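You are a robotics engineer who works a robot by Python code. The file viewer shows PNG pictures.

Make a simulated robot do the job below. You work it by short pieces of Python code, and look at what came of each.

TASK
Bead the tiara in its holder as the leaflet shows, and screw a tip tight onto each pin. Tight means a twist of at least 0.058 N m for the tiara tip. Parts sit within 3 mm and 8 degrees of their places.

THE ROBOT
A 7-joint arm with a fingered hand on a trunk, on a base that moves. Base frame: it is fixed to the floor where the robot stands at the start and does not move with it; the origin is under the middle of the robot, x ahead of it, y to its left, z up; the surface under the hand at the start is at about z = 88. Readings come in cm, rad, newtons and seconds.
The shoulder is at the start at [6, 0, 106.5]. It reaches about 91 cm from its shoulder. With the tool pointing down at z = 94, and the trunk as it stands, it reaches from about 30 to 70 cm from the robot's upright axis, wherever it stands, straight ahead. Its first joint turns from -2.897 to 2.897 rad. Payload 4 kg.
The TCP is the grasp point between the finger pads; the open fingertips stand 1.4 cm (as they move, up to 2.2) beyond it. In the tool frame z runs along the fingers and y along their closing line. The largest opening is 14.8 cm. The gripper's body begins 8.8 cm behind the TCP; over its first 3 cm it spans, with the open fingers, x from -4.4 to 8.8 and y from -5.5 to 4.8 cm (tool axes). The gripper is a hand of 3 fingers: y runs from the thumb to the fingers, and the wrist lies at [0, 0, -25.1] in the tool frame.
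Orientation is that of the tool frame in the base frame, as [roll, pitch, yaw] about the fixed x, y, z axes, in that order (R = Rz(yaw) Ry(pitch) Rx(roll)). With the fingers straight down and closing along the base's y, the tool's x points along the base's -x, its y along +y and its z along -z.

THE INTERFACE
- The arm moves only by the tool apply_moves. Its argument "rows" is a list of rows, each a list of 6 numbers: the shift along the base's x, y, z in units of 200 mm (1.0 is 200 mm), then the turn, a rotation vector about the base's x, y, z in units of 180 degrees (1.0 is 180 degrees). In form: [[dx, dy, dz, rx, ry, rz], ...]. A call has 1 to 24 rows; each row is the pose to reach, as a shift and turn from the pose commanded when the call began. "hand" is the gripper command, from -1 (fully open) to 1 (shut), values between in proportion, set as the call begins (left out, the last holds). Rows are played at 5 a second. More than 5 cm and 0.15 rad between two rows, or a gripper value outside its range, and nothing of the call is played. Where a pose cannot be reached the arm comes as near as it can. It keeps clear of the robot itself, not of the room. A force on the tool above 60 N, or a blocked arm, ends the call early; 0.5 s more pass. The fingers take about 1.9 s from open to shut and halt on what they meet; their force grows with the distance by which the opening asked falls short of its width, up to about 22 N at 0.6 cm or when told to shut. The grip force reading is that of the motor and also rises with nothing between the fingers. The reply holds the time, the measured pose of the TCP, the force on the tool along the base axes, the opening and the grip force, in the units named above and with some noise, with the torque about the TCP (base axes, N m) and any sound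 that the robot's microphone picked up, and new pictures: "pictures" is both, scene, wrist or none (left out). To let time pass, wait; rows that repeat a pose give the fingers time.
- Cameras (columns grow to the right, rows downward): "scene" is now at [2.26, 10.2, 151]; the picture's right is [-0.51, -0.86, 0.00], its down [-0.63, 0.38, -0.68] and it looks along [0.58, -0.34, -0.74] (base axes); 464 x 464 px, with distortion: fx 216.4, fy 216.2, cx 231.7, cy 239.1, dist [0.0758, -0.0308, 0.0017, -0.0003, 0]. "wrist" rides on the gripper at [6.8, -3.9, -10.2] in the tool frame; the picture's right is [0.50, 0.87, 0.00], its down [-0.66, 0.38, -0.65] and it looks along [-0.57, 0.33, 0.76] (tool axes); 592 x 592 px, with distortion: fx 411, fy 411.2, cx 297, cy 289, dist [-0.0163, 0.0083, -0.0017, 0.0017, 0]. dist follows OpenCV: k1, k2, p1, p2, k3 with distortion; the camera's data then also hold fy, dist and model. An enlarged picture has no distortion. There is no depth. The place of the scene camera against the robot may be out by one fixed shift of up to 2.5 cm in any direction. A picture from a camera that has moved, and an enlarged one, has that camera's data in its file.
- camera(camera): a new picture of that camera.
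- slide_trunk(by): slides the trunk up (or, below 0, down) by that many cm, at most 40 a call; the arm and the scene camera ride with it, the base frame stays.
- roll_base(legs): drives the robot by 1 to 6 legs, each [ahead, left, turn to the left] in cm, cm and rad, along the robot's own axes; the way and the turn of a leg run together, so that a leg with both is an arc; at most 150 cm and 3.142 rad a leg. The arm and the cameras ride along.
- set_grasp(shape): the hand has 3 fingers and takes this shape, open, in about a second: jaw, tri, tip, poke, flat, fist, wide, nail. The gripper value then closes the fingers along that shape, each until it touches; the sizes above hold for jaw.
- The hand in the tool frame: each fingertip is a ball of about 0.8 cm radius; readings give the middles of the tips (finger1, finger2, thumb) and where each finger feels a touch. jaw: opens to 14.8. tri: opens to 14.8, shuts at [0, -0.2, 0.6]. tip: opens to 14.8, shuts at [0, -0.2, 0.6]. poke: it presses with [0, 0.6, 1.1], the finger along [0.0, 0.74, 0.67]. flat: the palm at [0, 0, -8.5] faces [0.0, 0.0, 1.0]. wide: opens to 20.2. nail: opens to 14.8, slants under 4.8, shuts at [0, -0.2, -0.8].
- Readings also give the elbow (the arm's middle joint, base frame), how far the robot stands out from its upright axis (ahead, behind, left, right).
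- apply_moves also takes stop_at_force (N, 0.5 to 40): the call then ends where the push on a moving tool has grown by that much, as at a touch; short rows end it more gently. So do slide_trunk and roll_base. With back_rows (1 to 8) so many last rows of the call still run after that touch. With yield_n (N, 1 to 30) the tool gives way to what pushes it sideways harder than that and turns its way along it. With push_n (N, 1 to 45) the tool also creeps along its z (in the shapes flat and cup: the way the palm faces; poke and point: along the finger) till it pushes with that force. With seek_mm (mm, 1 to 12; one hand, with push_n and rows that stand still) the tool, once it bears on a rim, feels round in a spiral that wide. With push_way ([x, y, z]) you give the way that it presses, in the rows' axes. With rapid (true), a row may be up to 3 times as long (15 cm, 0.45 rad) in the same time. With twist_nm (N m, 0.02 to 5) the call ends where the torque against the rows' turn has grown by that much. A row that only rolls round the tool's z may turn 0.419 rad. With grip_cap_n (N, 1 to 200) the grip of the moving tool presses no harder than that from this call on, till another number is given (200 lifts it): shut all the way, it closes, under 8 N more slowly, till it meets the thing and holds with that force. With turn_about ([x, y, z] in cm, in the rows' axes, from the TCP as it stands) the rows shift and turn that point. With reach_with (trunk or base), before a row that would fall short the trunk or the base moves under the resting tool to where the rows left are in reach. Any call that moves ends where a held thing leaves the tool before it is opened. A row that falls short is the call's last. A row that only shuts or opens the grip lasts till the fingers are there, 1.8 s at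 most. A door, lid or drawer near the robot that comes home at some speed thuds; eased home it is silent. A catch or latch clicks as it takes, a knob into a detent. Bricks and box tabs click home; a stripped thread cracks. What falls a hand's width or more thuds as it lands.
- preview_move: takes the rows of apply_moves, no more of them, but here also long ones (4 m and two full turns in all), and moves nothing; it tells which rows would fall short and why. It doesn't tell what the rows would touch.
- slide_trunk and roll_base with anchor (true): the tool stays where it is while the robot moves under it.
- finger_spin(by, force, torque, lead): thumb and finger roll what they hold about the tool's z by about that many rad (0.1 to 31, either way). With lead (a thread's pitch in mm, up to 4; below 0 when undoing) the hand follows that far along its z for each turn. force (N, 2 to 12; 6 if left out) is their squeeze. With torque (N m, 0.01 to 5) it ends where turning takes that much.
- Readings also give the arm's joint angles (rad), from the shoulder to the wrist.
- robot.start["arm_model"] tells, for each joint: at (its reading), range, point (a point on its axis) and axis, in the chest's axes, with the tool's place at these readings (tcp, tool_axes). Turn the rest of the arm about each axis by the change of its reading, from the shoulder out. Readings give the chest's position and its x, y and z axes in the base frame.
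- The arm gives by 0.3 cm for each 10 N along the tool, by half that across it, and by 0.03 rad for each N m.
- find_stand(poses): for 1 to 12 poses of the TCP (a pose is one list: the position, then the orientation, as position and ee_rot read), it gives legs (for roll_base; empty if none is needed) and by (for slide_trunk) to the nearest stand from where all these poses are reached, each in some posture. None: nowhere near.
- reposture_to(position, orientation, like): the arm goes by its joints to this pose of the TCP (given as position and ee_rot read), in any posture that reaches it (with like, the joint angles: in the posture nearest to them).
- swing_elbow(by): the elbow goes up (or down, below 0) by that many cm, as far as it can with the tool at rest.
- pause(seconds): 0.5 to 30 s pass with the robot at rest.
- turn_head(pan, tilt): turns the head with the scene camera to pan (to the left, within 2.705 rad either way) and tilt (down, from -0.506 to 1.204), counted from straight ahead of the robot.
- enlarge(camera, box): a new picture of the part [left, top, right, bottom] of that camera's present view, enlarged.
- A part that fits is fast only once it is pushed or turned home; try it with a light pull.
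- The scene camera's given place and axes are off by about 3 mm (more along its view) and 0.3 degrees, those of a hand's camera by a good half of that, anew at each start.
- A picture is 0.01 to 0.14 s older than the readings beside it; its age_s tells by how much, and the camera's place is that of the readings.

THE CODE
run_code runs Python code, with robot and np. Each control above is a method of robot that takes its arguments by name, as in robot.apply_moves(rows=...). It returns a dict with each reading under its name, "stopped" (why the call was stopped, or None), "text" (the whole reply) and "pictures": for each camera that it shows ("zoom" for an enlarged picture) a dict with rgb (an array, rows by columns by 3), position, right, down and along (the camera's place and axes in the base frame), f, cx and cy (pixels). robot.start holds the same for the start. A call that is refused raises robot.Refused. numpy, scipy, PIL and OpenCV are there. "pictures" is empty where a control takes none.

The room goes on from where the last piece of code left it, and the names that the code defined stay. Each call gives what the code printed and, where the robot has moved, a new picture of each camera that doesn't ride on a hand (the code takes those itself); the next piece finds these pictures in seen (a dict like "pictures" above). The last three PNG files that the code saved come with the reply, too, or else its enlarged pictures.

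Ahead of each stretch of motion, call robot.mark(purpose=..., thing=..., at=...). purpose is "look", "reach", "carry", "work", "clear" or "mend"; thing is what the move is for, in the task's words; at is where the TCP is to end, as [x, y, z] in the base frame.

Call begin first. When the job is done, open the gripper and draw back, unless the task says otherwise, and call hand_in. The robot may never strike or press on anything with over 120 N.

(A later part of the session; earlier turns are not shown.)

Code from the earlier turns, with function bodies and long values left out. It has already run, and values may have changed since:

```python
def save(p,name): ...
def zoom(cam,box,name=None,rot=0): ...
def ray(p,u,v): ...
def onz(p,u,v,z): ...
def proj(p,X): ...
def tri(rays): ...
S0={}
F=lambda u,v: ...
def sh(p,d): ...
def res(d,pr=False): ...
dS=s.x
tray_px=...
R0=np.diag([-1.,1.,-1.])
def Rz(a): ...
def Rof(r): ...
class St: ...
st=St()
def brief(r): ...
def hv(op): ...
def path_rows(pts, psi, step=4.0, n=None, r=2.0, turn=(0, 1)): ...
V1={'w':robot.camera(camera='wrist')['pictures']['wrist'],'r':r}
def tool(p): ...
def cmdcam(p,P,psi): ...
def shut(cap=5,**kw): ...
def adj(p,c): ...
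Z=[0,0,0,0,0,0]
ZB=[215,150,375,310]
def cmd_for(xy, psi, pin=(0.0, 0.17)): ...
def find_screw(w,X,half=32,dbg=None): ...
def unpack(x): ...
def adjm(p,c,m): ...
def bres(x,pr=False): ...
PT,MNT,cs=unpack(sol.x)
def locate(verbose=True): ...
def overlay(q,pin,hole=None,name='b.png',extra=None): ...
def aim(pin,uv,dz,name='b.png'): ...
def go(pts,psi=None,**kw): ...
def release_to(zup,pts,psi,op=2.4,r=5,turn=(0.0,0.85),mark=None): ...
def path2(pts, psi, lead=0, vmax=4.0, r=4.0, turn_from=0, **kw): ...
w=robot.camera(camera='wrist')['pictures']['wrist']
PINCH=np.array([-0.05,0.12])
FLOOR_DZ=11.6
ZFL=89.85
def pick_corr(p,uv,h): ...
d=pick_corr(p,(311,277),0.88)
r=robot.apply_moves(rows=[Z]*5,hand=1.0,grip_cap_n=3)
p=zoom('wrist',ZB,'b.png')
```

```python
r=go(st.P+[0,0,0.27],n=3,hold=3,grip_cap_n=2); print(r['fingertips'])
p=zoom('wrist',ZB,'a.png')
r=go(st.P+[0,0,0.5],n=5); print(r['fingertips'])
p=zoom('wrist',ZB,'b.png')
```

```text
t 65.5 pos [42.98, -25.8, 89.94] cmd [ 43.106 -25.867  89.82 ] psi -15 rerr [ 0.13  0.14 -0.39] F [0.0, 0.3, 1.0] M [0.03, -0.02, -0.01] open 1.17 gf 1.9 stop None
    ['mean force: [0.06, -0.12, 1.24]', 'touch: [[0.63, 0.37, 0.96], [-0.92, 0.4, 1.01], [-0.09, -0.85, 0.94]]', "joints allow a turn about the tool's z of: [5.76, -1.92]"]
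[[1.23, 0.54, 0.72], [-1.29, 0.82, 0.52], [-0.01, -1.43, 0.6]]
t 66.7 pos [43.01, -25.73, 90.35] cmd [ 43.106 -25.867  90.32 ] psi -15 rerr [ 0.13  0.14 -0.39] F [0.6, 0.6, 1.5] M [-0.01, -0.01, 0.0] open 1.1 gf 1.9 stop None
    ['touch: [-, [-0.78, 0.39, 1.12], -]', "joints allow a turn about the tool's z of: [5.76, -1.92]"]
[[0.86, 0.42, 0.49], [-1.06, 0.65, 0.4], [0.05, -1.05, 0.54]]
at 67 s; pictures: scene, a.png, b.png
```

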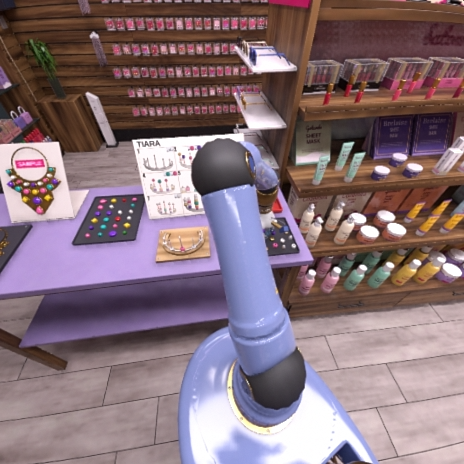

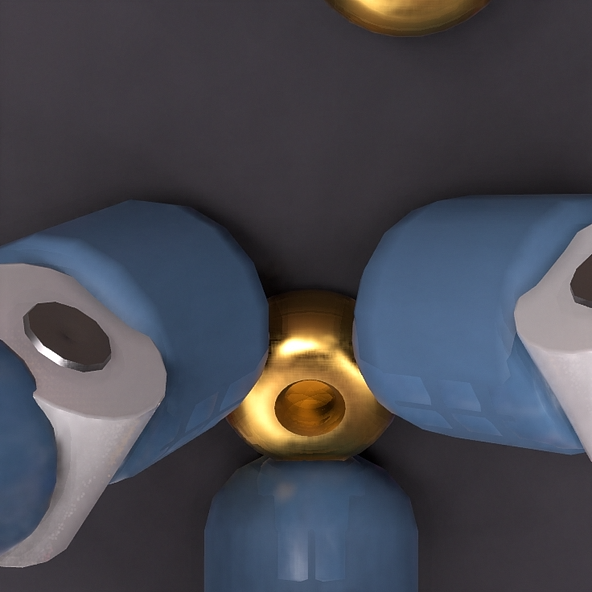

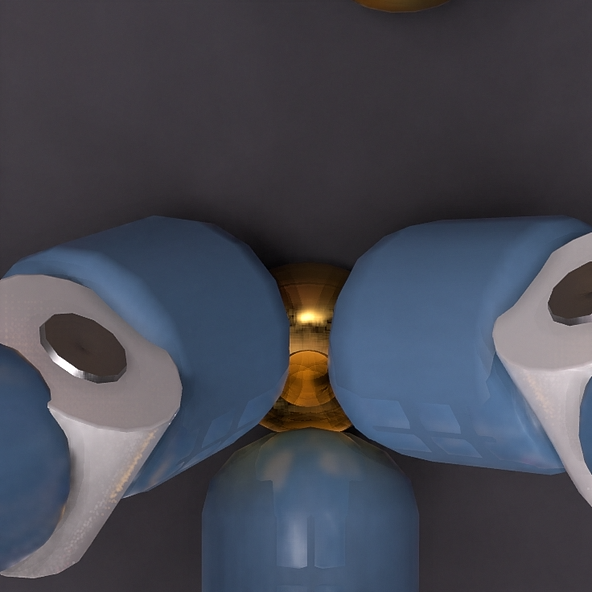

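```python
robot.mark(purpose='mend',thing='gold bead',at=[43.1,-25.87,88.3])
r=go([st.P[0],st.P[1],93.3],op=3.0,step=3)
r=robot.set_grasp(shape='nail')
r=go([st.P[0],st.P[1],92.4],op=2.4,n=7)
r=go([st.P[0],st.P[1],88.05],n=6,hold=3); print(r['fingertips'])
ZB=[215,170,375,330]
p=zoom('wrist',ZB,'a.png')
w=robot.camera(camera='wrist')['pictures']['wrist']; save(w,'b.png')
```

```text
t 67.6 pos [43.02, -25.78, 93.3] cmd [ 43.106 -25.867  93.3  ] psi -15 rerr [ 0.13  0.14 -0.39] F [-0.3, -0.7, -1.1] M [-0.01, -0.04, -0.03] open 2.89 gf 0.0 stop None
    ["joints allow a turn about the tool's z of: [5.76, -1.92]"]
t 72.6 pos [42.9, -25.7, 92.35] cmd [ 43.106 -25.867  92.4  ] psi -15 rerr [ 0.13  0.14 -0.39] F [-0.4, 0.6, 0.0] M [0.0, 0.0, 0.02] open 2.47 gf 0.1 stop None
    ["joints allow a turn about the tool's z of: [5.76, -1.92]"]
t 74.5 pos [43.03, -25.7, 88.42] cmd [ 43.106 -25.867  88.05 ] psi -15 rerr [ 0.1   0.03 -0.39] F [-0.2, 0.4, 4.6] M [-0.04, 0.01, 0.02] open 2.47 gf 0.1 stop None
    ['mean force: [-0.71, -0.57, 4.47]', 'touch: [[1.51, 0.95, -0.13], [-1.6, 0.91, -0.18], [-0.02, -2.05, -0.15]]', "joints allow a turn about the tool's z of: [5.76, -1.92]"]
[[1.72, 0.98, -0.76], [-1.71, 0.97, -0.83], [-0.04, -1.95, -0.8]]
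at 75 s; pictures: scene, a.png, b.png
```

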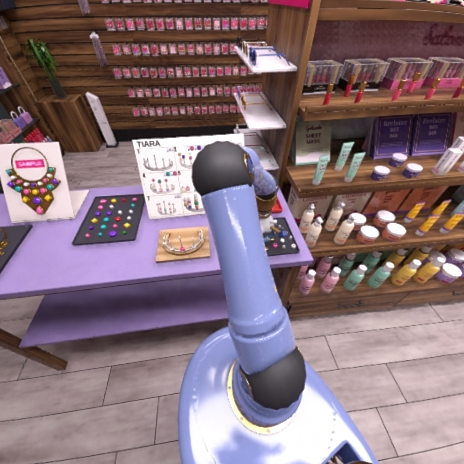

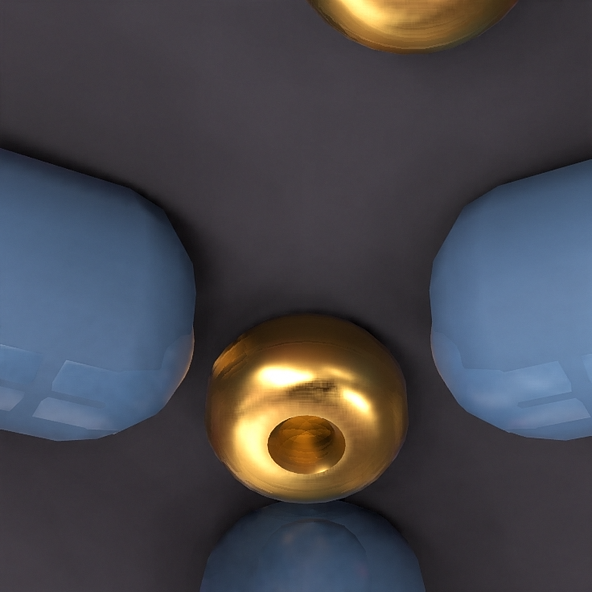

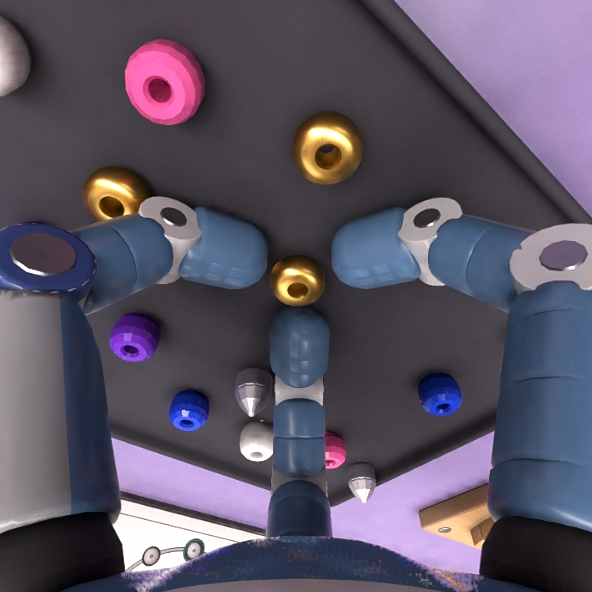

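```python
r=go(st.P+[0,0,-0.2],n=2,hold=4,hand=1.0,grip_cap_n=3.5); print(r['fingertips'])
p=zoom('wrist',ZB,'a.png')
r=go(st.P+[0,0,0.4],n=3,hold=3,grip_cap_n=2.5); print(r['fingertips'])
p=zoom('wrist',ZB,'b.png')
```

```text
t 75.8 pos [43.15, -25.68, 88.21] cmd [ 43.106 -25.867  87.85 ] psi -15 rerr [ 0.1   0.03 -0.39] F [0.6, -0.9, 6.3] M [0.0, -0.01, -0.03] open 1.63 gf 3.6 stop None
    ['mean force: [-0.22, 0.06, 7.71]', 'touch: [[0.93, 0.5, -0.55], [-0.9, 0.62, -0.52], [-0.01, -1.22, -0.42]]', "joints allow a turn about the tool's z of: [5.76, -1.92]"]
[[1.32, 0.68, -0.87], [-1.31, 0.79, -0.9], [0.05, -1.51, -0.96]]
t 77.2 pos [43.0, -25.76, 88.31] cmd [ 43.106 -25.867  88.25 ] psi -15 rerr [ 0.13  0.14 -0.39] F [0.1, 0.3, 0.1] M [0.02, 0.02, -0.02] open 1.6 gf 2.1 stop None
    ['mean force: [-0.06, -0.05, 0.01]', 'touch: [[0.61, 0.43, -0.61], [-0.78, 0.21, -0.59], [-0.07, -0.77, -0.67]]', "joints allow a turn about the tool's z of: [5.76, -1.92]"]
[[1.32, 0.68, -0.87], [-1.23, 0.69, -0.85], [-0.02, -1.59, -0.86]]
at 77 s; pictures: scene, a.png, b.png
```

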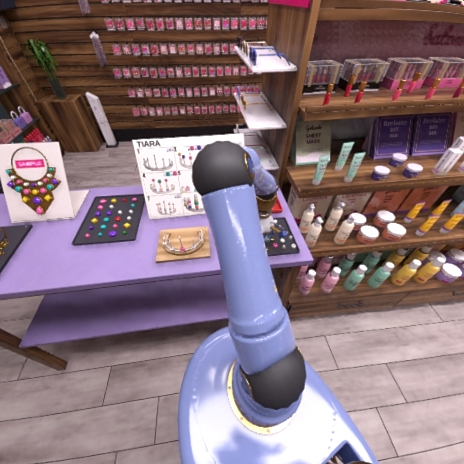

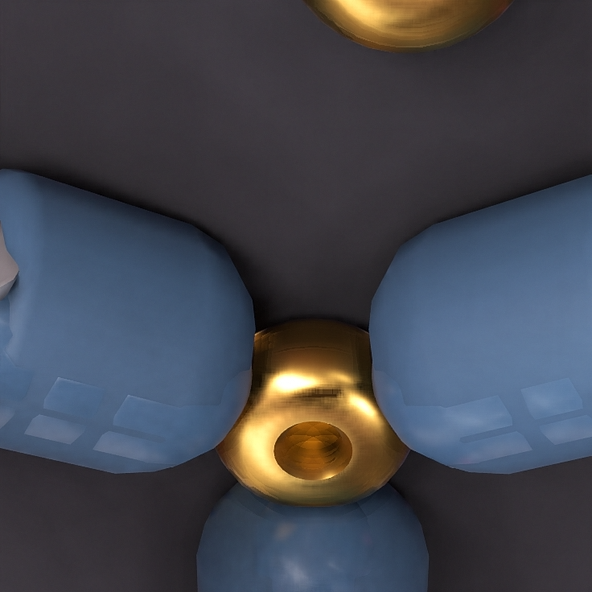

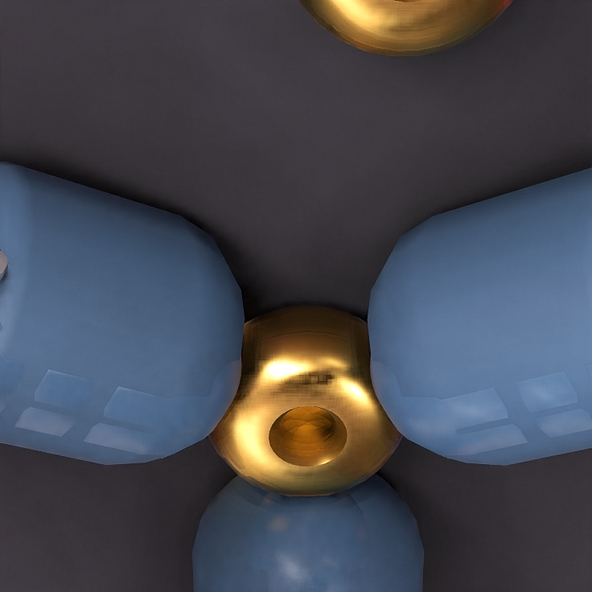

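```python
r=go(st.P+[0,0,0.7],n=4); print(r['fingertips'])
p=zoom('wrist',ZB,'b.png')
```

```text
t 78.5 pos [42.96, -25.78, 89.08] cmd [ 42.96 -25.78  89.08] psi -15 rerr [ 0.13  0.14 -0.39] F [-0.8, -0.2, 3.0] M [-0.04, 0.0, -0.01] open 0.93 gf 2.3 stop stopped in row 4: the held thing left the tool; the commanded pose is now the measured one
    ['touch: [[0.55, 0.39, -0.03], [-0.66, 0.4, -0.01], [-0.1, -0.76, -0.05]]', "joints allow a turn about the tool's z of: [5.76, -1.92]", 'stopped in row 4: the held thing left the tool; the commanded pose is now the measured one']
[[1.11, 0.61, -0.71], [-1.04, 0.68, -0.74], [0.03, -1.23, -0.8]]
at 79 s; pictures: scene, b.png
```

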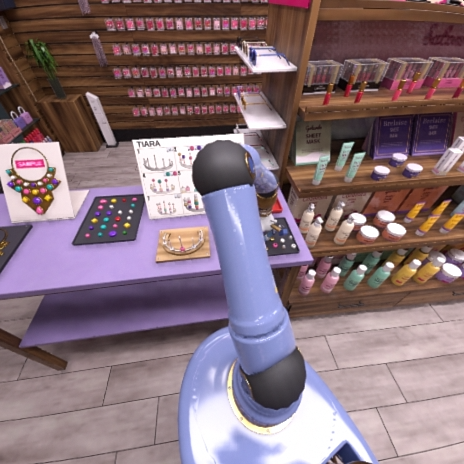

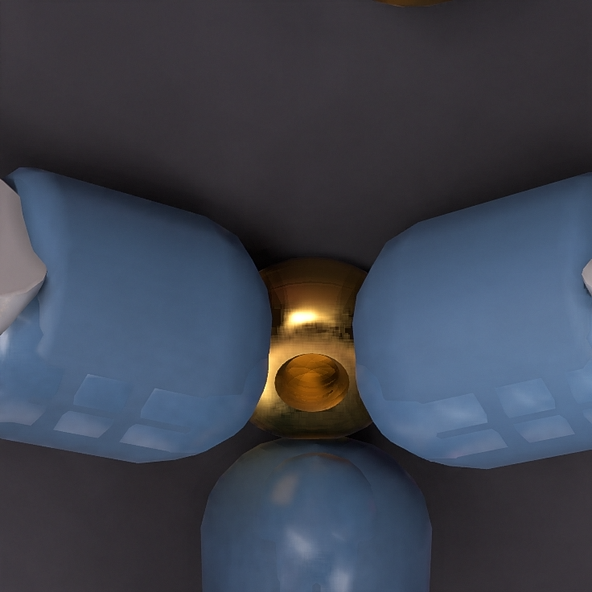

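```python
st.P=np.array([43.106,-25.867,89.0])
r=go([st.P[0],st.P[1],87.7],op=2.2,n=6,hold=1); print(r['fingertips'])
r=robot.apply_moves(rows=[Z]*5,hand=1.0,grip_cap_n=6.5); brief(r); print(r['fingertips'])
p=zoom('wrist',ZB,'a.png')
r=go(st.P+[0,0,0.9],n=6); print(r['fingertips'])
p=zoom('wrist',ZB,'b.png')
```

```text
t 80.1 pos [43.04, -25.8, 88.15] cmd [ 43.106 -25.867  87.7  ] psi -15 rerr [ 0.1   0.03 -0.39] F [0.6, 0.7, 13.3] M [-0.04, 0.03, 0.02] open 2.49 gf 3.0 stop None
    ['touch: [[1.58, 0.9, -0.16], [-1.52, 0.85, -0.22], [0.08, -1.83, -0.2]]', "joints allow a turn about the tool's z of: [5.76, -1.92]"]
[[1.61, 0.93, -1.0], [-1.69, 0.87, -1.05], [-0.07, -1.84, -1.06]]
t 81.3 pos [43.1, -25.75, 88.0] cmd [ 43.106 -25.867  87.7  ] psi -15 rerr [ 0.1   0.03 -0.5 ] F [0.3, -0.9, 10.9] M [-0.02, 0.0, -0.02] open 2.06 gf 6.6 stop None
    ['mean force: [-0.23, -0.63, 11.34]', 'touch: [[1.11, 0.57, -0.58], [-1.1, 0.55, -0.64], [-0.05, -1.28, -0.47]]', "joints allow a turn about the tool's z of: [5.76, -1.92]"]
[[1.25, 0.8, -1.14], [-1.14, 0.73, -1.15], [0.0, -1.49, -1.11]]
t 82.7 pos [43.14, -25.78, 88.52] cmd [ 43.106 -25.867  88.6  ] psi -15 rerr [ 0.13  0.14 -0.39] F [0.1, 0.2, 0.2] M [0.02, 0.01, -0.01] open 1.53 gf 7.0 stop None
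    ['touch: [[0.7, 0.38, -0.56], [-0.68, 0.22, -0.51], [-0.02, -0.77, -0.51]]', "joints allow a turn about the tool's z of: [5.76, -1.92]"]
[[1.14, 0.71, -1.01], [-1.19, 0.71, -0.98], [-0.05, -1.35, -0.92]]
at 83 s; pictures: scene, a.png, b.png
```

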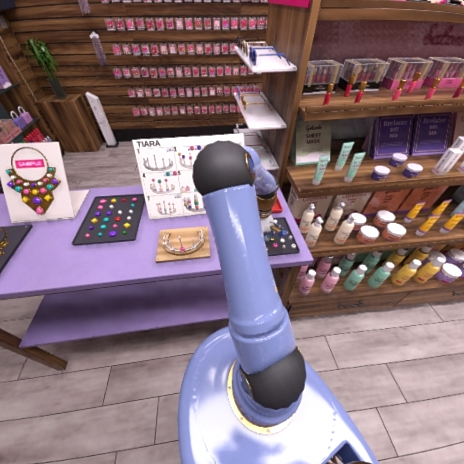

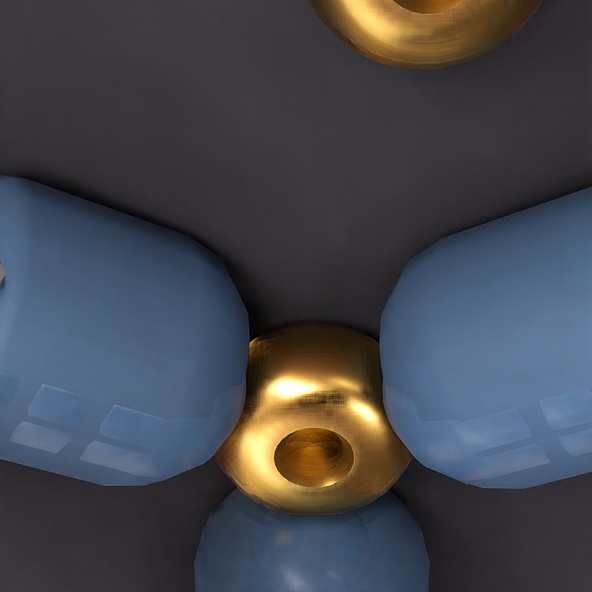

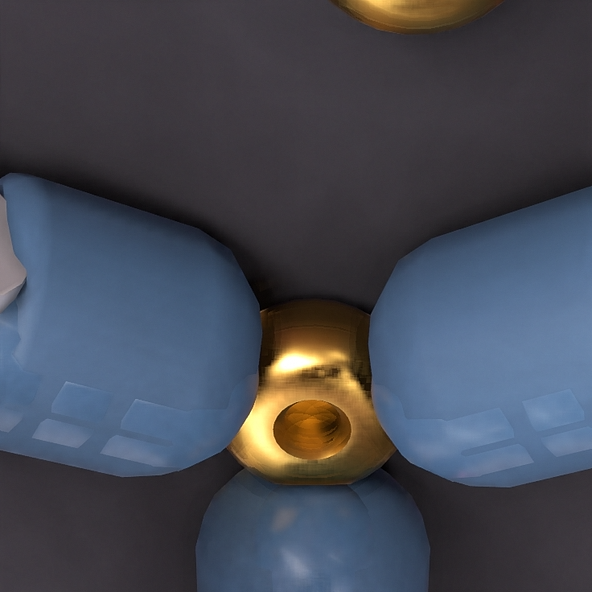

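```python
p0=p
r=robot.pause(seconds=0.6); brief(r); print(r['fingertips'])
p=zoom('wrist',ZB,'b.png')
```

```text
t 83.3 pos [43.14, -25.78, 88.53] cmd [ 43.106 -25.867  88.6  ] psi -15 rerr [ 0.13  0.14 -0.39] F [-0.1, -0.4, 0.1] M [-0.01, 0.02, 0.0] open 1.52 gf 6.3 stop None
    ['mean force: [0.03, -0.01, 0.0]', 'touch: [[0.64, 0.39, -0.49], [-0.71, 0.24, -0.47], [-0.01, -0.81, -0.64]]']
[[1.14, 0.71, -1.01], [-1.19, 0.71, -0.98], [-0.05, -1.35, -0.92]]
at 83 s; pictures: scene, b.png
```

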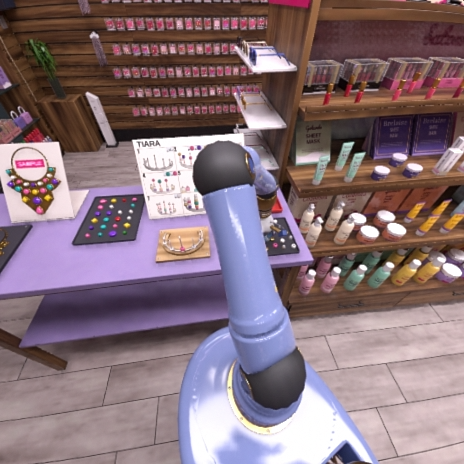

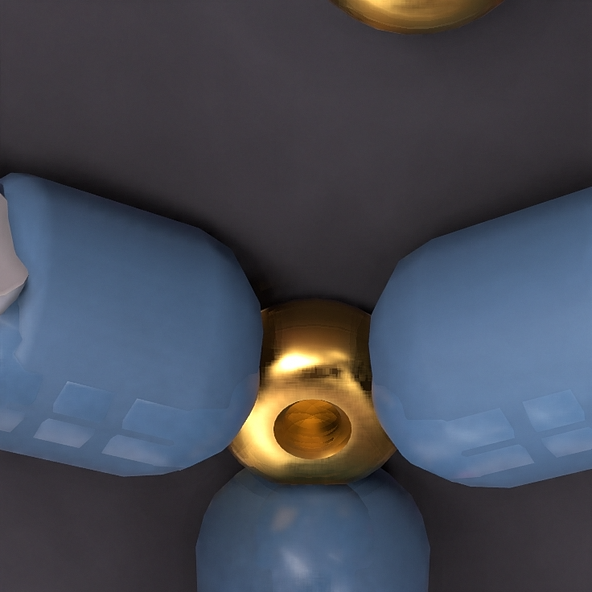

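```python
robot.mark(purpose='carry',thing='gold bead',at=[59.1,4.7,91.2])
r=go(st.P+[0,0,1.5],n=6); print(r['fingertips'])
p=zoom('wrist',ZB,'b.png')
```

```text
t 84.7 pos [43.04, -25.77, 89.98] cmd [ 43.106 -25.867  90.1  ] psi -15 rerr [ 0.13  0.14 -0.39] F [0.1, -0.2, -0.3] M [-0.02, 0.0, 0.02] open 1.52 gf 5.9 stop None
    ['touch: [[0.67, 0.44, -0.45], [-0.63, 0.25, -0.49], [0.0, -0.75, -0.73]]', "joints allow a turn about the tool's z of: [5.76, -1.92]"]
[[1.17, 0.82, -0.99], [-1.19, 0.71, -0.98], [-0.05, -1.35, -0.92]]
at 85 s; pictures: scene, b.png
```

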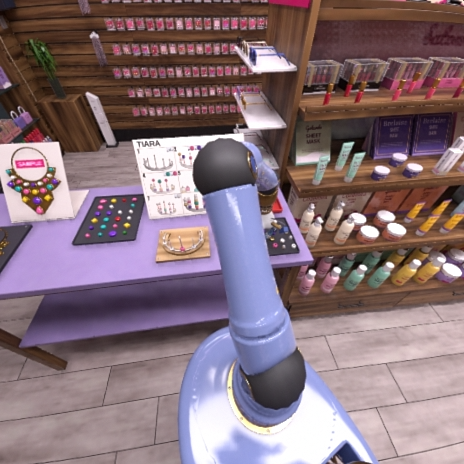

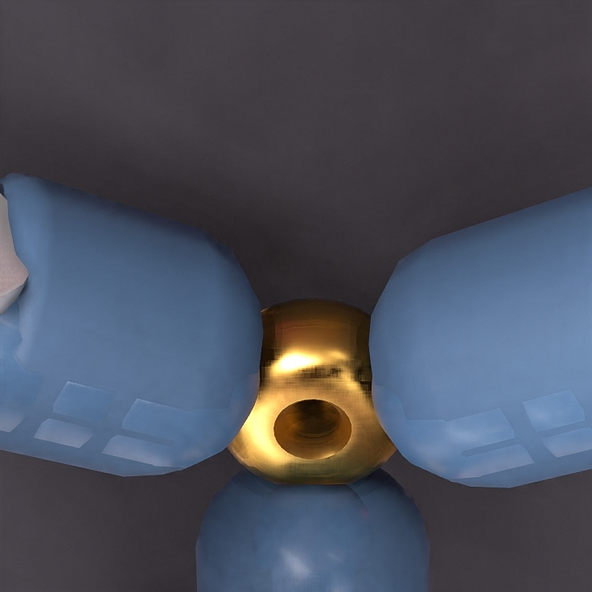

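```python
pt=tool(p); print([onz(pt,313,430,z) for z in(-0.94,-0.84,-0.74)])
c=cmd_for(PT['t1'][:2],-15,pin=(-0.08,0.1))+[0.12,0]
r=path2([[st.P[0],st.P[1],100.0],[c[0],c[1],100.5],[c[0],c[1],94.6]],-15,r=4.0)
d,q=aim(1,(313,430),9.42)
```

```text
[array([ 0.02 ,  0.105, -0.94 ]), array([-0.053,  0.148, -0.84 ]), array([-0.126,  0.191, -0.74 ])]
t 88.6 pos [59.09, 4.91, 94.53] cmd [59.131  4.668 94.6  ] psi -15 rerr [ 0.13  0.14 -0.39] F [-0.8, -0.5, 0.0] M [-0.01, 0.0, 0.01] open 1.48 gf 6.2 stop None
    ['touch: [[0.66, 0.4, -0.45], [-0.7, 0.31, -0.4], [0.01, -0.79, -0.44]]', "joints allow a turn about the tool's z of: [4.887, -2.443]"]
screws ['sBL', 'sFL'] corr [-0.072 -0.035  0.   ] [-0.006 -0.     0.014] res [ 0.1  0.2 -0.1 -0.1]
cam [ 51.508   2.625 104.76 ] hole [59.252  4.716 95.34 ] to pin top [-0.077 -0.022 -1.48 ]
at 89 s; pictures: scene, a.png, b.png
```

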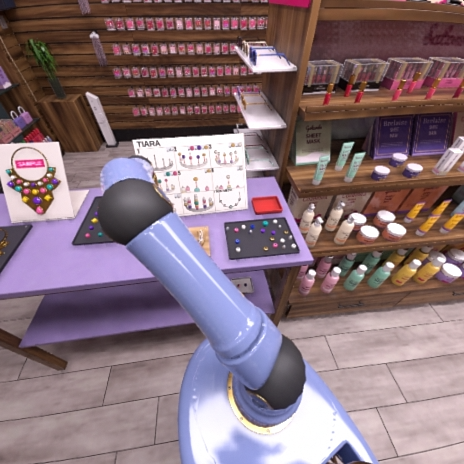

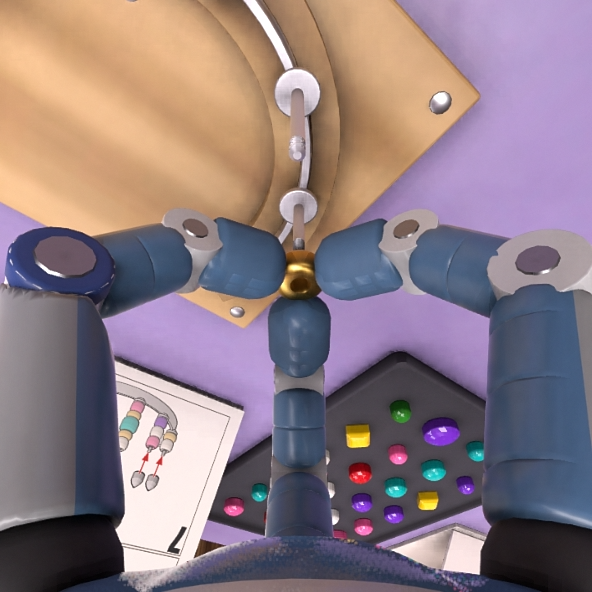

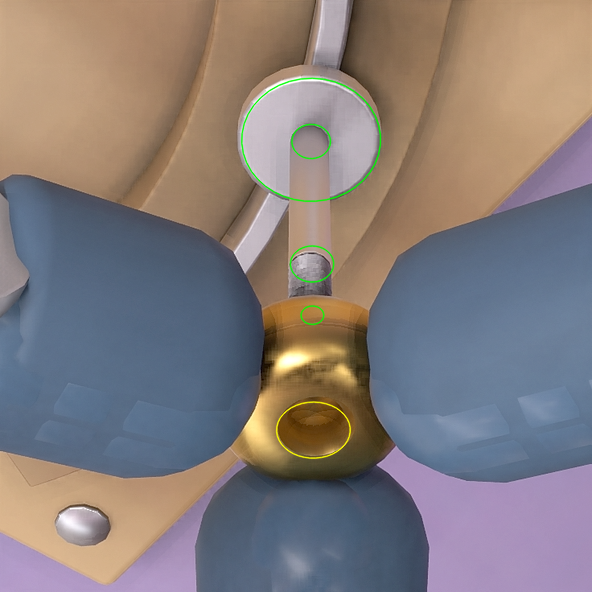

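```python
def thread(d,down,f=3.5):
    a=st.P+[d[0],d[1],-0.3]; b=st.P+[d[0],d[1],-down]
    return go([a,b],n=max(4,int(down/0.5)+1),r=0.1,stop_at_force=f)
r=thread([-0.06,-0.02],3.45)
d,q=aim(1,(312,427),9.42)
```

```text
t 90.7 pos [58.89, 4.85, 91.07] cmd [59.071  4.648 91.15 ] psi -15 rerr [ 0.01  0.17 -0.27] F [0.4, -0.2, 1.2] M [0.05, -0.02, 0.01] open 1.41 gf 6.4 stop None
    ['touch: [[0.69, 0.43, -0.38], [-0.73, 0.39, -0.44], [0.02, -0.78, -0.41]]', "joints allow a turn about the tool's z of: [4.887, -2.443]"]
screws ['sBL', 'sFL'] corr [-0.107 -0.048 -0.008] [-0.006  0.002  0.007] res [ 0.   0.1 -0.  -0.1]
cam [ 51.383   2.572 101.272] hole [59.085  4.633 91.852] to pin top [0.089 0.061 2.008]
at 91 s; pictures: scene, a.png, b.png
```

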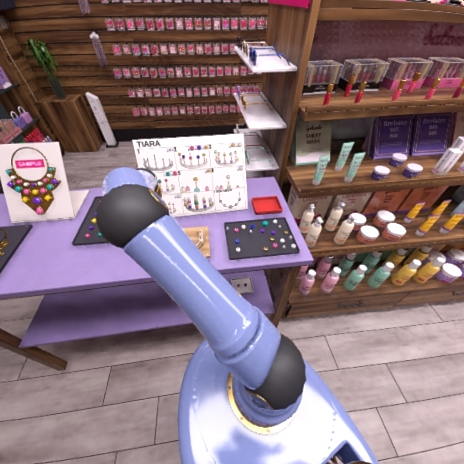

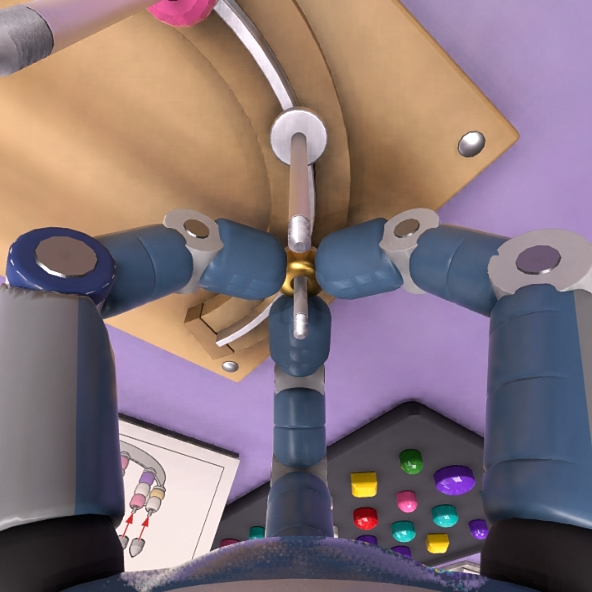

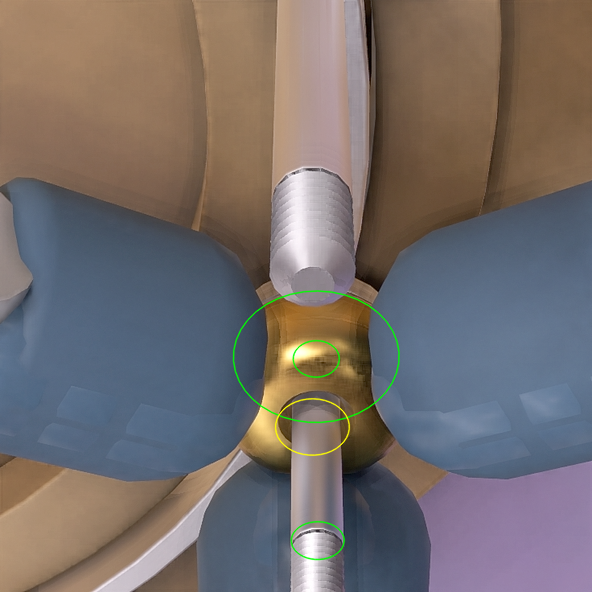

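```python
ps=zoom('scene',[220,200,305,270],'a.png'); S2=sh(ps,dS)
pr=zoom('scene',[262,208,306,256],'b.png'); S2r=sh(pr,dS)
print(V1['beads']['f'])
for k,uv,z in [('goldB',(417,231),89.34),('goldC',(287,93),89.34),('goldD',(487,98),89.34),('purpA',(244,255),89.76),('purpB',(179,125),89.76),('teal',(121,280),90.2),('whiteA',(322,425),89.85),('tipC',(9,90),90.3)]:
    print(k,onz(V1['beads'],*uv,z), onz(sh(S0['s_tray'],dS),*tray_px[k],(z+88.46)/2))
```

```text
574.1
goldB [ 43.465 -25.931  89.34 ] [ 43.209 -25.852  88.9  ]
goldC [ 41.786 -31.083  89.34 ] [ 41.569 -31.044  88.9  ]
goldD [ 39.093 -26.176  89.34 ] [ 38.834 -26.064  88.9  ]
purpA [ 46.844 -30.509  89.76 ] [ 46.831 -30.481  89.11 ]
purpB [ 43.95  -33.388  89.76 ] [ 43.852 -33.456  89.11 ]
teal [ 49.46  -33.699  90.2  ] [ 49.483 -33.685  89.33 ]
whiteA [ 52.453 -25.266  89.85 ] [ 52.442 -25.125  89.155]
tipC [ 45.102 -37.375  90.3  ] [ 44.993 -37.423  89.38 ]
at 91 s; pictures: a.png, b.png
```

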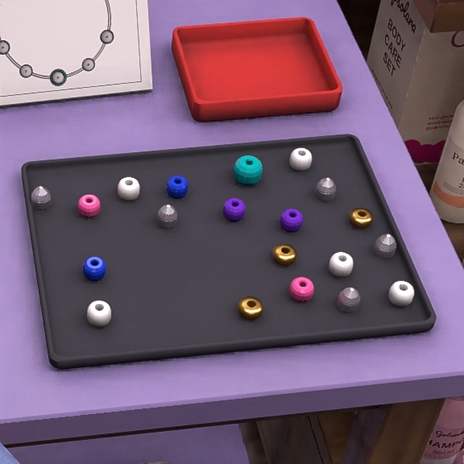

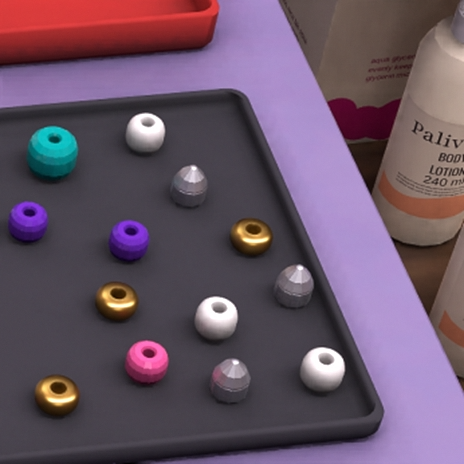

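```python
HH=dict(gold=0.88,pink=1.3,purp=1.3,blue=1.3,white=1.4,teal=1.75,tip=1.9); RR=dict(gold=0.8,pink=0.75,purp=0.75,blue=0.75,white=0.8,teal=0.98,tip=0.75)
kind=lambda k:next(t for t in HH if k.startswith(t))
px={'tipA':(41,198),'pinkA':(89,205),'whiteA':(128,188),'blueA':(177,186),'teal':(248,169),'whiteB':(301,158),'tipB':(168,216),'purpA':(234,209),'purpB':(291,219),'tipC':(326,189),'goldA':(361,218),'tipD':(386,245),'blueB':(94,268),'goldC':(284,254),'whiteC':(341,263),'whiteD':(99,313),'goldD':(250,307),'pinkC':(301,289),'tipE':(349,300),'whiteE':(401,293)}
IT={k:onz(S2,*v,88.46+(HH[kind(k)]/2 if kind(k)!='tip' else 0.8))[:2] for k,v in px.items()}
COR=np.array([onz(S2,*uv,89.0)[:2] for uv in [(23,163),(355,135),(435,319),(52,362)]]); print(COR,np.linalg.norm(COR-np.roll(COR,1,0),axis=1))
def rimdist(xy):
    c=COR.mean(0); out=[]
    for i in range(4):
        a,b=COR[i],COR[(i+1)%4]; t=(b-a)/np.linalg.norm(b-a); n=np.array([-t[1],t[0]]); n*=np.sign(n@(c-a))
        out.append((np.asarray(xy)-a)@n)
    return np.array(out)
def finger_pts(xy,psi,rb,h0=0.65,shape='nail'):
    prof=[(rb,h0,0.8),(rb+2.05,h0+0.8,0.88),(rb+3.85,h0+3.6,1.0)] if shape=='nail' else [(rb,h0+0.2,0.8),(rb+1.4,h0+1.9,0.88),(rb+3.4,h0+4.6,1.0)]
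    P=[]
    for a in (30,150,270):
        e=np.array([np.cos(np.radians(a+psi)),np.sin(np.radians(a+psi))])
        for (r0,z0,q0),(r1,z1,q1) in zip(prof[:-1],prof[1:]):
            for t in np.linspace(0,1,10): P.append([*(xy+e*(r0+t*(r1-r0))),z0+t*(z1-z0),q0+t*(q1-q0)])
    return np.array(P)
def clear_tray(k,psi,rb=1.95,h0=0.65,shape='nail',rimh=0.7):
    P=finger_pts(IT[k],psi,rb,h0,shape); best=(9,'')
    for j,xy in IT.items():
        if j==k: continue
        dr=np.maximum(np.linalg.norm(P[:,:2]-xy,axis=1)-RR[kind(j)],0); dz=np.maximum(P[:,2]-HH[kind(j)]*0.9,0)
        best=min(best,((np.hypot(dr,dz)-P[:,3]).min(),j))
    for i in range(4):
        dr=np.maximum(np.abs(np.array([rimdist(x)[i] for x in P[:,:2]]))-0.25,0); dz=np.maximum(P[:,2]-rimh,0)
        best=min(best,((np.hypot(dr,dz)-P[:,3]).min(),'rim'))
    return best
PS=np.arange(-90,30,10)
print('psi    ',*['%5d'%s for s in PS])
for k in IT:
    if 'blue' in k: continue
    print('%-7s'%k,*['%5.2f'%clear_tray(k,s)[0] for s in PS],IT[k].round(1),rimdist(IT[k]).min().round(2),clear_tray(k,PS[np.argmax([clear_tray(k,s)[0] for s in PS])])[1])
```

```text
[[ 58.867 -19.824]
 [ 48.587 -43.308]
 [ 31.699 -35.961]
 [ 41.597 -12.262]] [18.853 25.635 18.416 25.683]
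psi       -90   -80   -70   -60   -50   -40   -30   -20   -10     0    10    20
tipA    -0.02 -0.07 -0.16 -0.39 -0.84 -0.84 -0.84 -0.80 -0.75 -0.40 -0.21 -0.09 [ 54.7 -19. ] 0.91 rim
pinkA   -0.87 -0.40 -0.11 -0.04 -0.08 -0.16  0.04 -0.50 -0.85 -0.85 -0.87 -0.88 [ 52.5 -21.7] 4.29 whiteA
whiteA  -0.78 -0.88 -0.88 -0.84 -0.84 -0.73 -0.84 -0.84 -0.56  0.02  0.55 -0.09 [ 52.5 -25.1] 3.78 tipB
teal    -0.35 -0.45 -0.52 -0.54 -0.55 -0.53 -0.67 -0.77 -0.82 -0.63 -0.00 -0.19 [ 49.5 -33.7] 3.05 whiteB
whiteB  -0.88 -0.88 -0.88 -0.88 -0.80 -0.77 -0.77 -0.69 -0.61 -0.45 -0.87 -0.88 [ 48.5 -38. ] 2.19 rim
tipB    -0.77 -0.84 -0.84 -0.70 -0.15 -0.14 -0.75 -0.85 -0.85 -0.42  0.21 -0.21 [ 48.5 -25.9] 7.06 pinkA
purpA   -0.88 -0.88 -0.88 -0.48 -0.76 -0.76 -0.50 -0.07 -0.57 -0.65 -0.45 -0.43 [ 46.8 -30.5] 6.81 blueA
purpB   -0.52 -0.35  0.11  0.70  0.12 -0.33 -0.60 -0.70 -0.70 -0.61 -0.88 -0.88 [ 43.9 -33.4] 7.2 goldC
tipC    -0.66 -0.70 -0.63 -0.52 -0.85 -0.85 -0.85 -0.45 -0.24 -0.17 -0.21 -0.40 [ 44.9 -37.4] 3.94 rim
goldA   -0.86 -0.54 -0.61 -0.71 -0.77 -0.80 -0.87 -0.88 -0.86 -0.77 -0.86 -0.87 [ 41.5 -37.9] 2.1 tipD
tipD    -0.80 -0.80 -0.85 -0.85 -0.70 -0.78 -0.70 -0.49 -0.62 -0.84 -0.77 -0.80 [ 38.4 -37.4] 1.3 goldA
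goldC   -0.79 -0.84 -0.84 -0.73 -0.85 -0.85 -0.53 -0.28 -0.36 -0.84 -0.84 -0.84 [ 41.6 -31. ] 7.19 purpA
whiteC  -0.29 -0.56 -0.77 -0.84 -0.84 -0.66 -0.34 -0.66 -0.88 -0.88 -0.86 -0.52 [ 38.7 -33.7] 4.86 goldC
whiteD  -0.38 -0.39 -0.60 -0.82 -0.76 -0.39 -0.17 -0.29 -0.36 -0.41 -0.42 -0.39 [ 43.4 -17. ] 3.49 rim
goldD   -0.57 -0.50 -0.36 -0.16 -0.03 -0.28 -0.44 -0.76 -0.84 -0.82 -0.62 -0.61 [ 38.9 -26.1] 2.81 rim
pinkC   -0.26 -0.48 -0.55 -0.86 -0.87 -0.86 -0.45 -0.21 -0.56 -0.85 -0.85 -0.74 [ 38.3 -29.9] 3.71 rim
tipE    -0.77 -0.69 -0.85 -0.85 -0.85 -0.56 -0.85 -0.85 -0.85 -0.84 -0.84 -0.84 [ 35.8 -31.9] 2.19 rim
whiteE  -0.88 -0.88 -0.88 -0.88 -0.88 -0.78 -0.71 -0.71 -0.77 -0.80 -0.80 -0.80 [ 34.5 -35.4] 1.6 rim
at 91 s; pictures: none, as the robot has not moved
```

```python
def finger_pts(xy,psi,rb,h0=0.68,shape='nail'):
    prof=[(rb,h0,0.75),(rb+2.05,h0+0.85,0.85),(rb+3.85,h0+3.6,1.0)] if shape=='nail' else [(rb,h0+0.17,0.78),(rb+1.45,h0+1.9,0.85),(rb+3.4,h0+4.6,1.0)]
    P=[]
    for a in (30,150,270):
        e=np.array([np.cos(np.radians(a+psi)),np.sin(np.radians(a+psi))])
        for (r0,z0,q0),(r1,z1,q1) in zip(prof[:-1],prof[1:]):
            for t in np.linspace(0,1,10): P.append([*(xy+e*(r0+t*(r1-r0))),z0+t*(z1-z0),q0+t*(q1-q0)])
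    return np.array(P)
def prof_of(t):
    h,R=HH[t],RR[t]
    if t=='tip': return np.array([[R,0],[R,.3],[R,.6],[R,.95],[.6,1.3],[.35,1.6],[.08,1.9]])
    s=np.linspace(-1,1,9); return np.c_[R*(1-0.3*s*s),h/2*(1+s)].tolist()+[[0.3,h],[0,h]]
def clear_tray(k,psi,rb=1.8,h0=0.68,shape='nail',rimh=0.7,items=None):
    P=finger_pts(IT[k],psi,rb,h0,shape); best=(9,'')
    for j in (items or IT):
        if j==k: continue
        pr=np.array(prof_of(kind(j))); r=np.linalg.norm(P[:,:2]-IT[j],axis=1)
        if r.min()>3: continue
        d=np.hypot(np.maximum(r[:,None]-pr[None,:,0],0),np.maximum(P[:,2:3]-pr[None,:,1],0)).min(1)-P[:,3]
        best=min(best,(d.min(),j))
    c=COR.mean(0)
    for i in range(4):
        a,b=COR[i],COR[(i+1)%4]; t=(b-a)/np.linalg.norm(b-a); n=np.array([-t[1],t[0]])
        dr=np.maximum(np.abs((P[:,:2]-a)@n)-0.25,0); dz=np.maximum(P[:,2]-rimh,0)
        best=min(best,((np.hypot(dr,dz)-P[:,3]).min(),'rim'))
    return best
def table(shape,ks=None,**kw):
    print(shape.ljust(7),*['%5d'%s for s in PS])
    for k in (ks or IT):
        if 'blue' in k: continue
        c=[clear_tray(k,s,shape=shape,**kw) for s in PS]
        print('%-7s'%k,*['%5.2f'%x[0] for x in c],max(c)[1])
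table('nail'); table('tip')
```

```text
nail      -90   -80   -70   -60   -50   -40   -30   -20   -10     0    10    20
tipA    -0.12 -0.11 -0.16 -0.26 -0.72 -0.82 -0.75 -0.75 -0.67 -0.46 -0.30 -0.18 rim
pinkA   -0.78 -0.27  0.03  0.13  0.33  0.39  0.12 -0.37 -0.80 -0.83 -0.80 -0.85 tipB
whiteA  -0.50 -0.85 -0.75 -0.82 -0.75 -0.52 -0.82 -0.79 -0.37  0.15  0.63  0.08 tipB
teal    -0.21 -0.32 -0.38 -0.42 -0.42 -0.40 -0.51 -0.70 -0.72 -0.38  0.19 -0.04 whiteB
whiteB  -0.77 -0.85 -0.85 -0.69 -0.69 -0.69 -0.65 -0.59 -0.49 -0.31 -0.69 -0.85 rim
tipB    -0.58 -0.82 -0.82 -0.52 -0.03  0.04 -0.52 -0.80 -0.72 -0.21  0.37 -0.09 whiteA
purpA   -0.85 -0.85 -0.85 -0.27 -0.68 -0.69 -0.27  0.16 -0.34 -0.51 -0.19 -0.29 blueA
purpB   -0.28 -0.05  0.36  0.79  0.39 -0.03 -0.40 -0.60 -0.58 -0.36 -0.79 -0.72 goldC
tipC    -0.50 -0.57 -0.47 -0.30 -0.70 -0.83 -0.79 -0.27 -0.08 -0.02  0.11 -0.18 rim
goldA   -0.82 -0.44 -0.49 -0.60 -0.68 -0.69 -0.82 -0.84 -0.77 -0.69 -0.81 -0.83 tipD
tipD    -0.75 -0.69 -0.83 -0.83 -0.69 -0.62 -0.58 -0.50 -0.55 -0.72 -0.75 -0.75 rim
goldC   -0.60 -0.82 -0.82 -0.51 -0.82 -0.80 -0.32  0.02 -0.20 -0.69 -0.82 -0.78 purpA
whiteC  -0.06 -0.29 -0.65 -0.73 -0.79 -0.43 -0.04 -0.46 -0.85 -0.84 -0.76 -0.35 purpB
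whiteD  -0.24 -0.25 -0.39 -0.70 -0.65 -0.17 -0.02 -0.15 -0.23 -0.26 -0.26 -0.25 rim
goldD   -0.43 -0.35 -0.22 -0.02  0.11 -0.14 -0.30 -0.58 -0.79 -0.66 -0.51 -0.49 rim
pinkC   -0.11 -0.30 -0.43 -0.82 -0.83 -0.82 -0.36 -0.06 -0.36 -0.80 -0.83 -0.52 rim
tipE    -0.66 -0.60 -0.83 -0.83 -0.78 -0.42 -0.73 -0.83 -0.76 -0.81 -0.82 -0.78 rim
whiteE  -0.71 -0.85 -0.74 -0.75 -0.75 -0.75 -0.75 -0.75 -0.75 -0.75 -0.75 -0.70 rim
tip       -90   -80   -70   -60   -50   -40   -30   -20   -10     0    10    20
tipA    -0.13 -0.13 -0.17 -0.27 -0.41 -0.57 -0.63 -0.63 -0.61 -0.45 -0.30 -0.19 rim
pinkA   -0.14  0.13  0.46  0.82  1.01  0.66  0.31 -0.03 -0.29 -0.40 -0.29 -0.25 whiteA
whiteA   0.29  0.06 -0.21 -0.31 -0.21  0.06 -0.10 -0.07  0.15  0.46  0.81  0.58 blueA
teal     0.40  0.25  0.14  0.08  0.07  0.12  0.21  0.32  0.36  0.50  0.80  0.62 whiteB
whiteB  -0.29 -0.42 -0.52 -0.57 -0.58 -0.54 -0.46 -0.33 -0.17  0.06 -0.01 -0.13 rim
tipB    -0.11 -0.30 -0.29 -0.08  0.23  0.56  0.26  0.12  0.18  0.42  0.53  0.19 whiteA
purpA    0.01 -0.10  0.02  0.32  0.28  0.28  0.46  0.77  0.70  0.64  0.69  0.31 purpB
purpB    0.43  0.76  1.13  0.85  0.55  0.27  0.05 -0.07 -0.06  0.08  0.22  0.24 tipC
tipC     0.04 -0.02  0.06  0.24 -0.03 -0.15 -0.07  0.20  0.53  0.77  0.47  0.21 goldA
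goldA   -0.38 -0.12 -0.18 -0.35 -0.50 -0.59 -0.62 -0.62 -0.60 -0.53 -0.40 -0.49 tipD
tipD    -0.63 -0.62 -0.63 -0.63 -0.62 -0.55 -0.50 -0.49 -0.53 -0.60 -0.63 -0.63 rim
goldC   -0.13 -0.32 -0.30 -0.08  0.03  0.07  0.29  0.51  0.17 -0.09 -0.20 -0.12 pinkC
whiteC   0.43  0.63  0.32  0.11  0.08  0.24  0.36  0.03 -0.23 -0.31 -0.19  0.10 whiteE
whiteD   0.47  0.46  0.39  0.24  0.27  0.49  0.78  0.60  0.48  0.42  0.40  0.45 rim
goldD    0.01  0.14  0.34  0.58  0.71  0.44  0.23  0.06 -0.04 -0.09 -0.10 -0.07 rim
pinkC    0.46  0.24 -0.09 -0.36 -0.46 -0.33 -0.05  0.28  0.24  0.02 -0.01  0.15 whiteC
tipE    -0.46 -0.34 -0.25 -0.33 -0.21 -0.09 -0.28 -0.41 -0.51 -0.56 -0.57 -0.54 rim
whiteE  -0.46 -0.39 -0.59 -0.63 -0.63 -0.63 -0.63 -0.63 -0.63 -0.63 -0.63 -0.62 rim
at 91 s; pictures: none, as the robot has not moved
```

```python
def to_item(k,psi,zh,op=2.15,zup=101.0,turn_from=98.3):
    xy=IT[k]; robot.mark(purpose='reach',thing=NAME[kind(k)],at=[float(xy[0]),float(xy[1]),float(zh-2.5)])
    r=path2([[st.P[0],st.P[1],zup],[xy[0],xy[1],zh+5.5],[xy[0],xy[1],zh]],psi,lead=1,r=3.0,turn_from=turn_from,op=op)
    w=robot.camera(camera='wrist')['pictures']['wrist']; save(w,'a.png')
    p=zoom('wrist',ZB,'b.png'); return w,p
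NAME=dict(gold='gold bead',pink='pink bead',purp='purple bead',white='white bead',teal='teal bead',tip='tiara tip')
w,p=to_item('goldD',-52,90.6,zup=102)
W={'goldD':w}
```

```text
t 96.0 pos [38.9, -25.91, 90.44] cmd [ 38.874 -26.07   90.6  ] psi -52 rerr [ 0.01 -0.11 -0.17] F [0.1, 0.3, 0.0] M [0.01, 0.01, 0.05] open 2.09 gf 0.0 stop None
    ["joints allow a turn about the tool's z of: [5.236, -2.618]"]
at 96 s; pictures: scene, a.png, b.png
```

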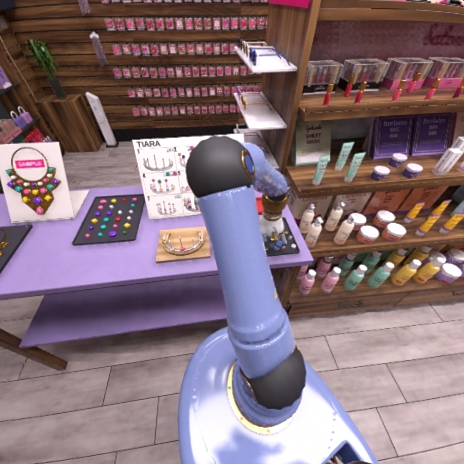

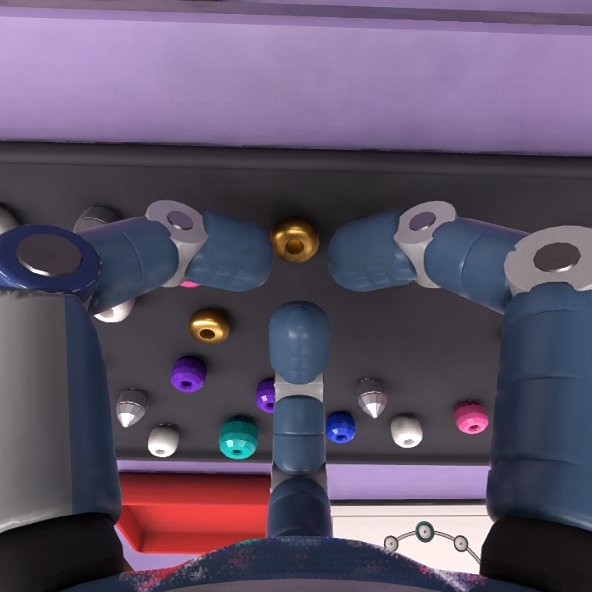

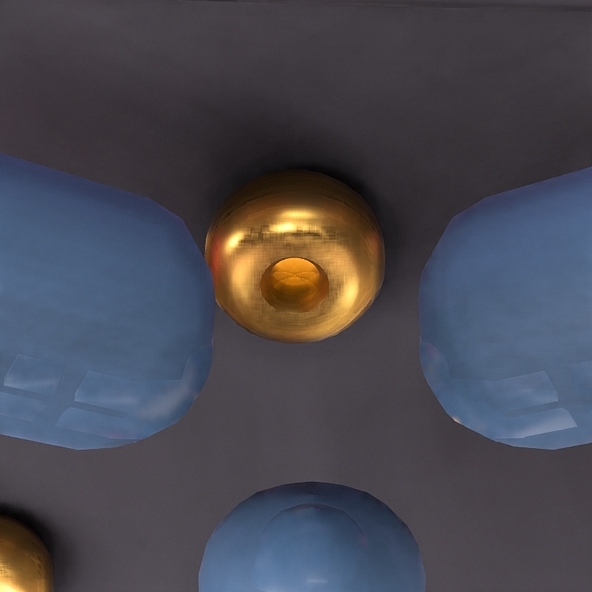

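```python
def pick_corr(p,uv,h,pinch=(-0.05,0.12)):
    dz=0.5*(p['position'][2]+st.P[2]+10.2)-88.46-h
    X=onz(tool(p),uv[0],uv[1],dz-10.2); d=Rz(st.psi)@R0@np.r_[X[:2]-pinch,0]
    print('bead in tool',X,'shift',d,'base',onz(p,uv[0],uv[1],88.46+h)); return d
d=pick_corr(p,(295,285),0.88)
for uv,z in [((296,171),88.46),((296,147),88.9),((296,158),89.0)]: X=onz(w,*uv,z); print(uv,X,rimdist(X[:2]).min())
def nail_pick(d,zp=87.72,cap=6.5,lift=2.4):
    a=st.P+[d[0],d[1],-0.7]
    r=go([a,[a[0],a[1],zp]],n=6,r=0.3,hold=1); print(r['fingertips'])
    r=robot.apply_moves(rows=[Z]*5,hand=1.0,grip_cap_n=cap); brief(r); print(r['fingertips'])
    zoom('wrist',ZB,'a.png')
    return r
def slow_lift(up=(0.05,0.16,0.32,0.5,0.7,0.95,1.3,1.75,2.2,2.5)):
    rr=robot.apply_moves(rows=[[0,0,u/20,0,0,0] for u in up]); st.P[2]+=up[-1]
    if rr['stopped']: st.P=np.array(rr['position'],float)
    brief(rr); print(rr['fingertips']); return rr
r=nail_pick(d)
```

```text
bead in tool [-0.17   0.037  1.265] shift [ 0.009 -0.146  0.   ] base [ 39.229 -26.331  89.34 ]
(296, 171) [ 37.096 -25.412  88.46 ] 0.9147386723900249
(296, 147) [ 36.212 -25.052  88.9  ] -0.03971826861889976
(296, 158) [ 36.484 -25.163  89.   ] 0.25418701625445883
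t 97.8 pos [38.95, -26.11, 88.27] cmd [ 38.882 -26.216  87.72 ] psi -52 rerr [ 0.05 -0.15 -0.17] F [1.0, 0.8, 16.3] M [-0.01, 0.04, -0.03] open 2.26 gf 0.1 stop None
    ['touch: [[1.51, 0.91, -0.15], [-1.46, 0.96, -0.16], [0.07, -1.77, -0.23]]', "joints allow a turn about the tool's z of: [5.236, -2.618]"]
[[1.46, 1.02, -0.92], [-1.53, 0.87, -0.88], [0.02, -1.8, -0.92]]
t 99.0 pos [38.91, -26.26, 88.13] cmd [ 38.882 -26.216  87.72 ] psi -52 rerr [ 0.03  0.14 -0.34] F [0.5, -0.1, 14.0] M [0.01, -0.01, 0.03] open 1.82 gf 6.5 stop None
    ['mean force: [0.26, 0.76, 16.43]', 'touch: [[0.94, 0.45, -0.6], [-1.03, 0.56, -0.52], [-0.01, -1.2, -0.57]]', "joints allow a turn about the tool's z of: [5.236, -2.618]"]
[[1.19, 0.77, -1.11], [-1.2, 0.65, -1.04], [-0.13, -1.54, -1.19]]
at 99 s; pictures: scene, a.png
```

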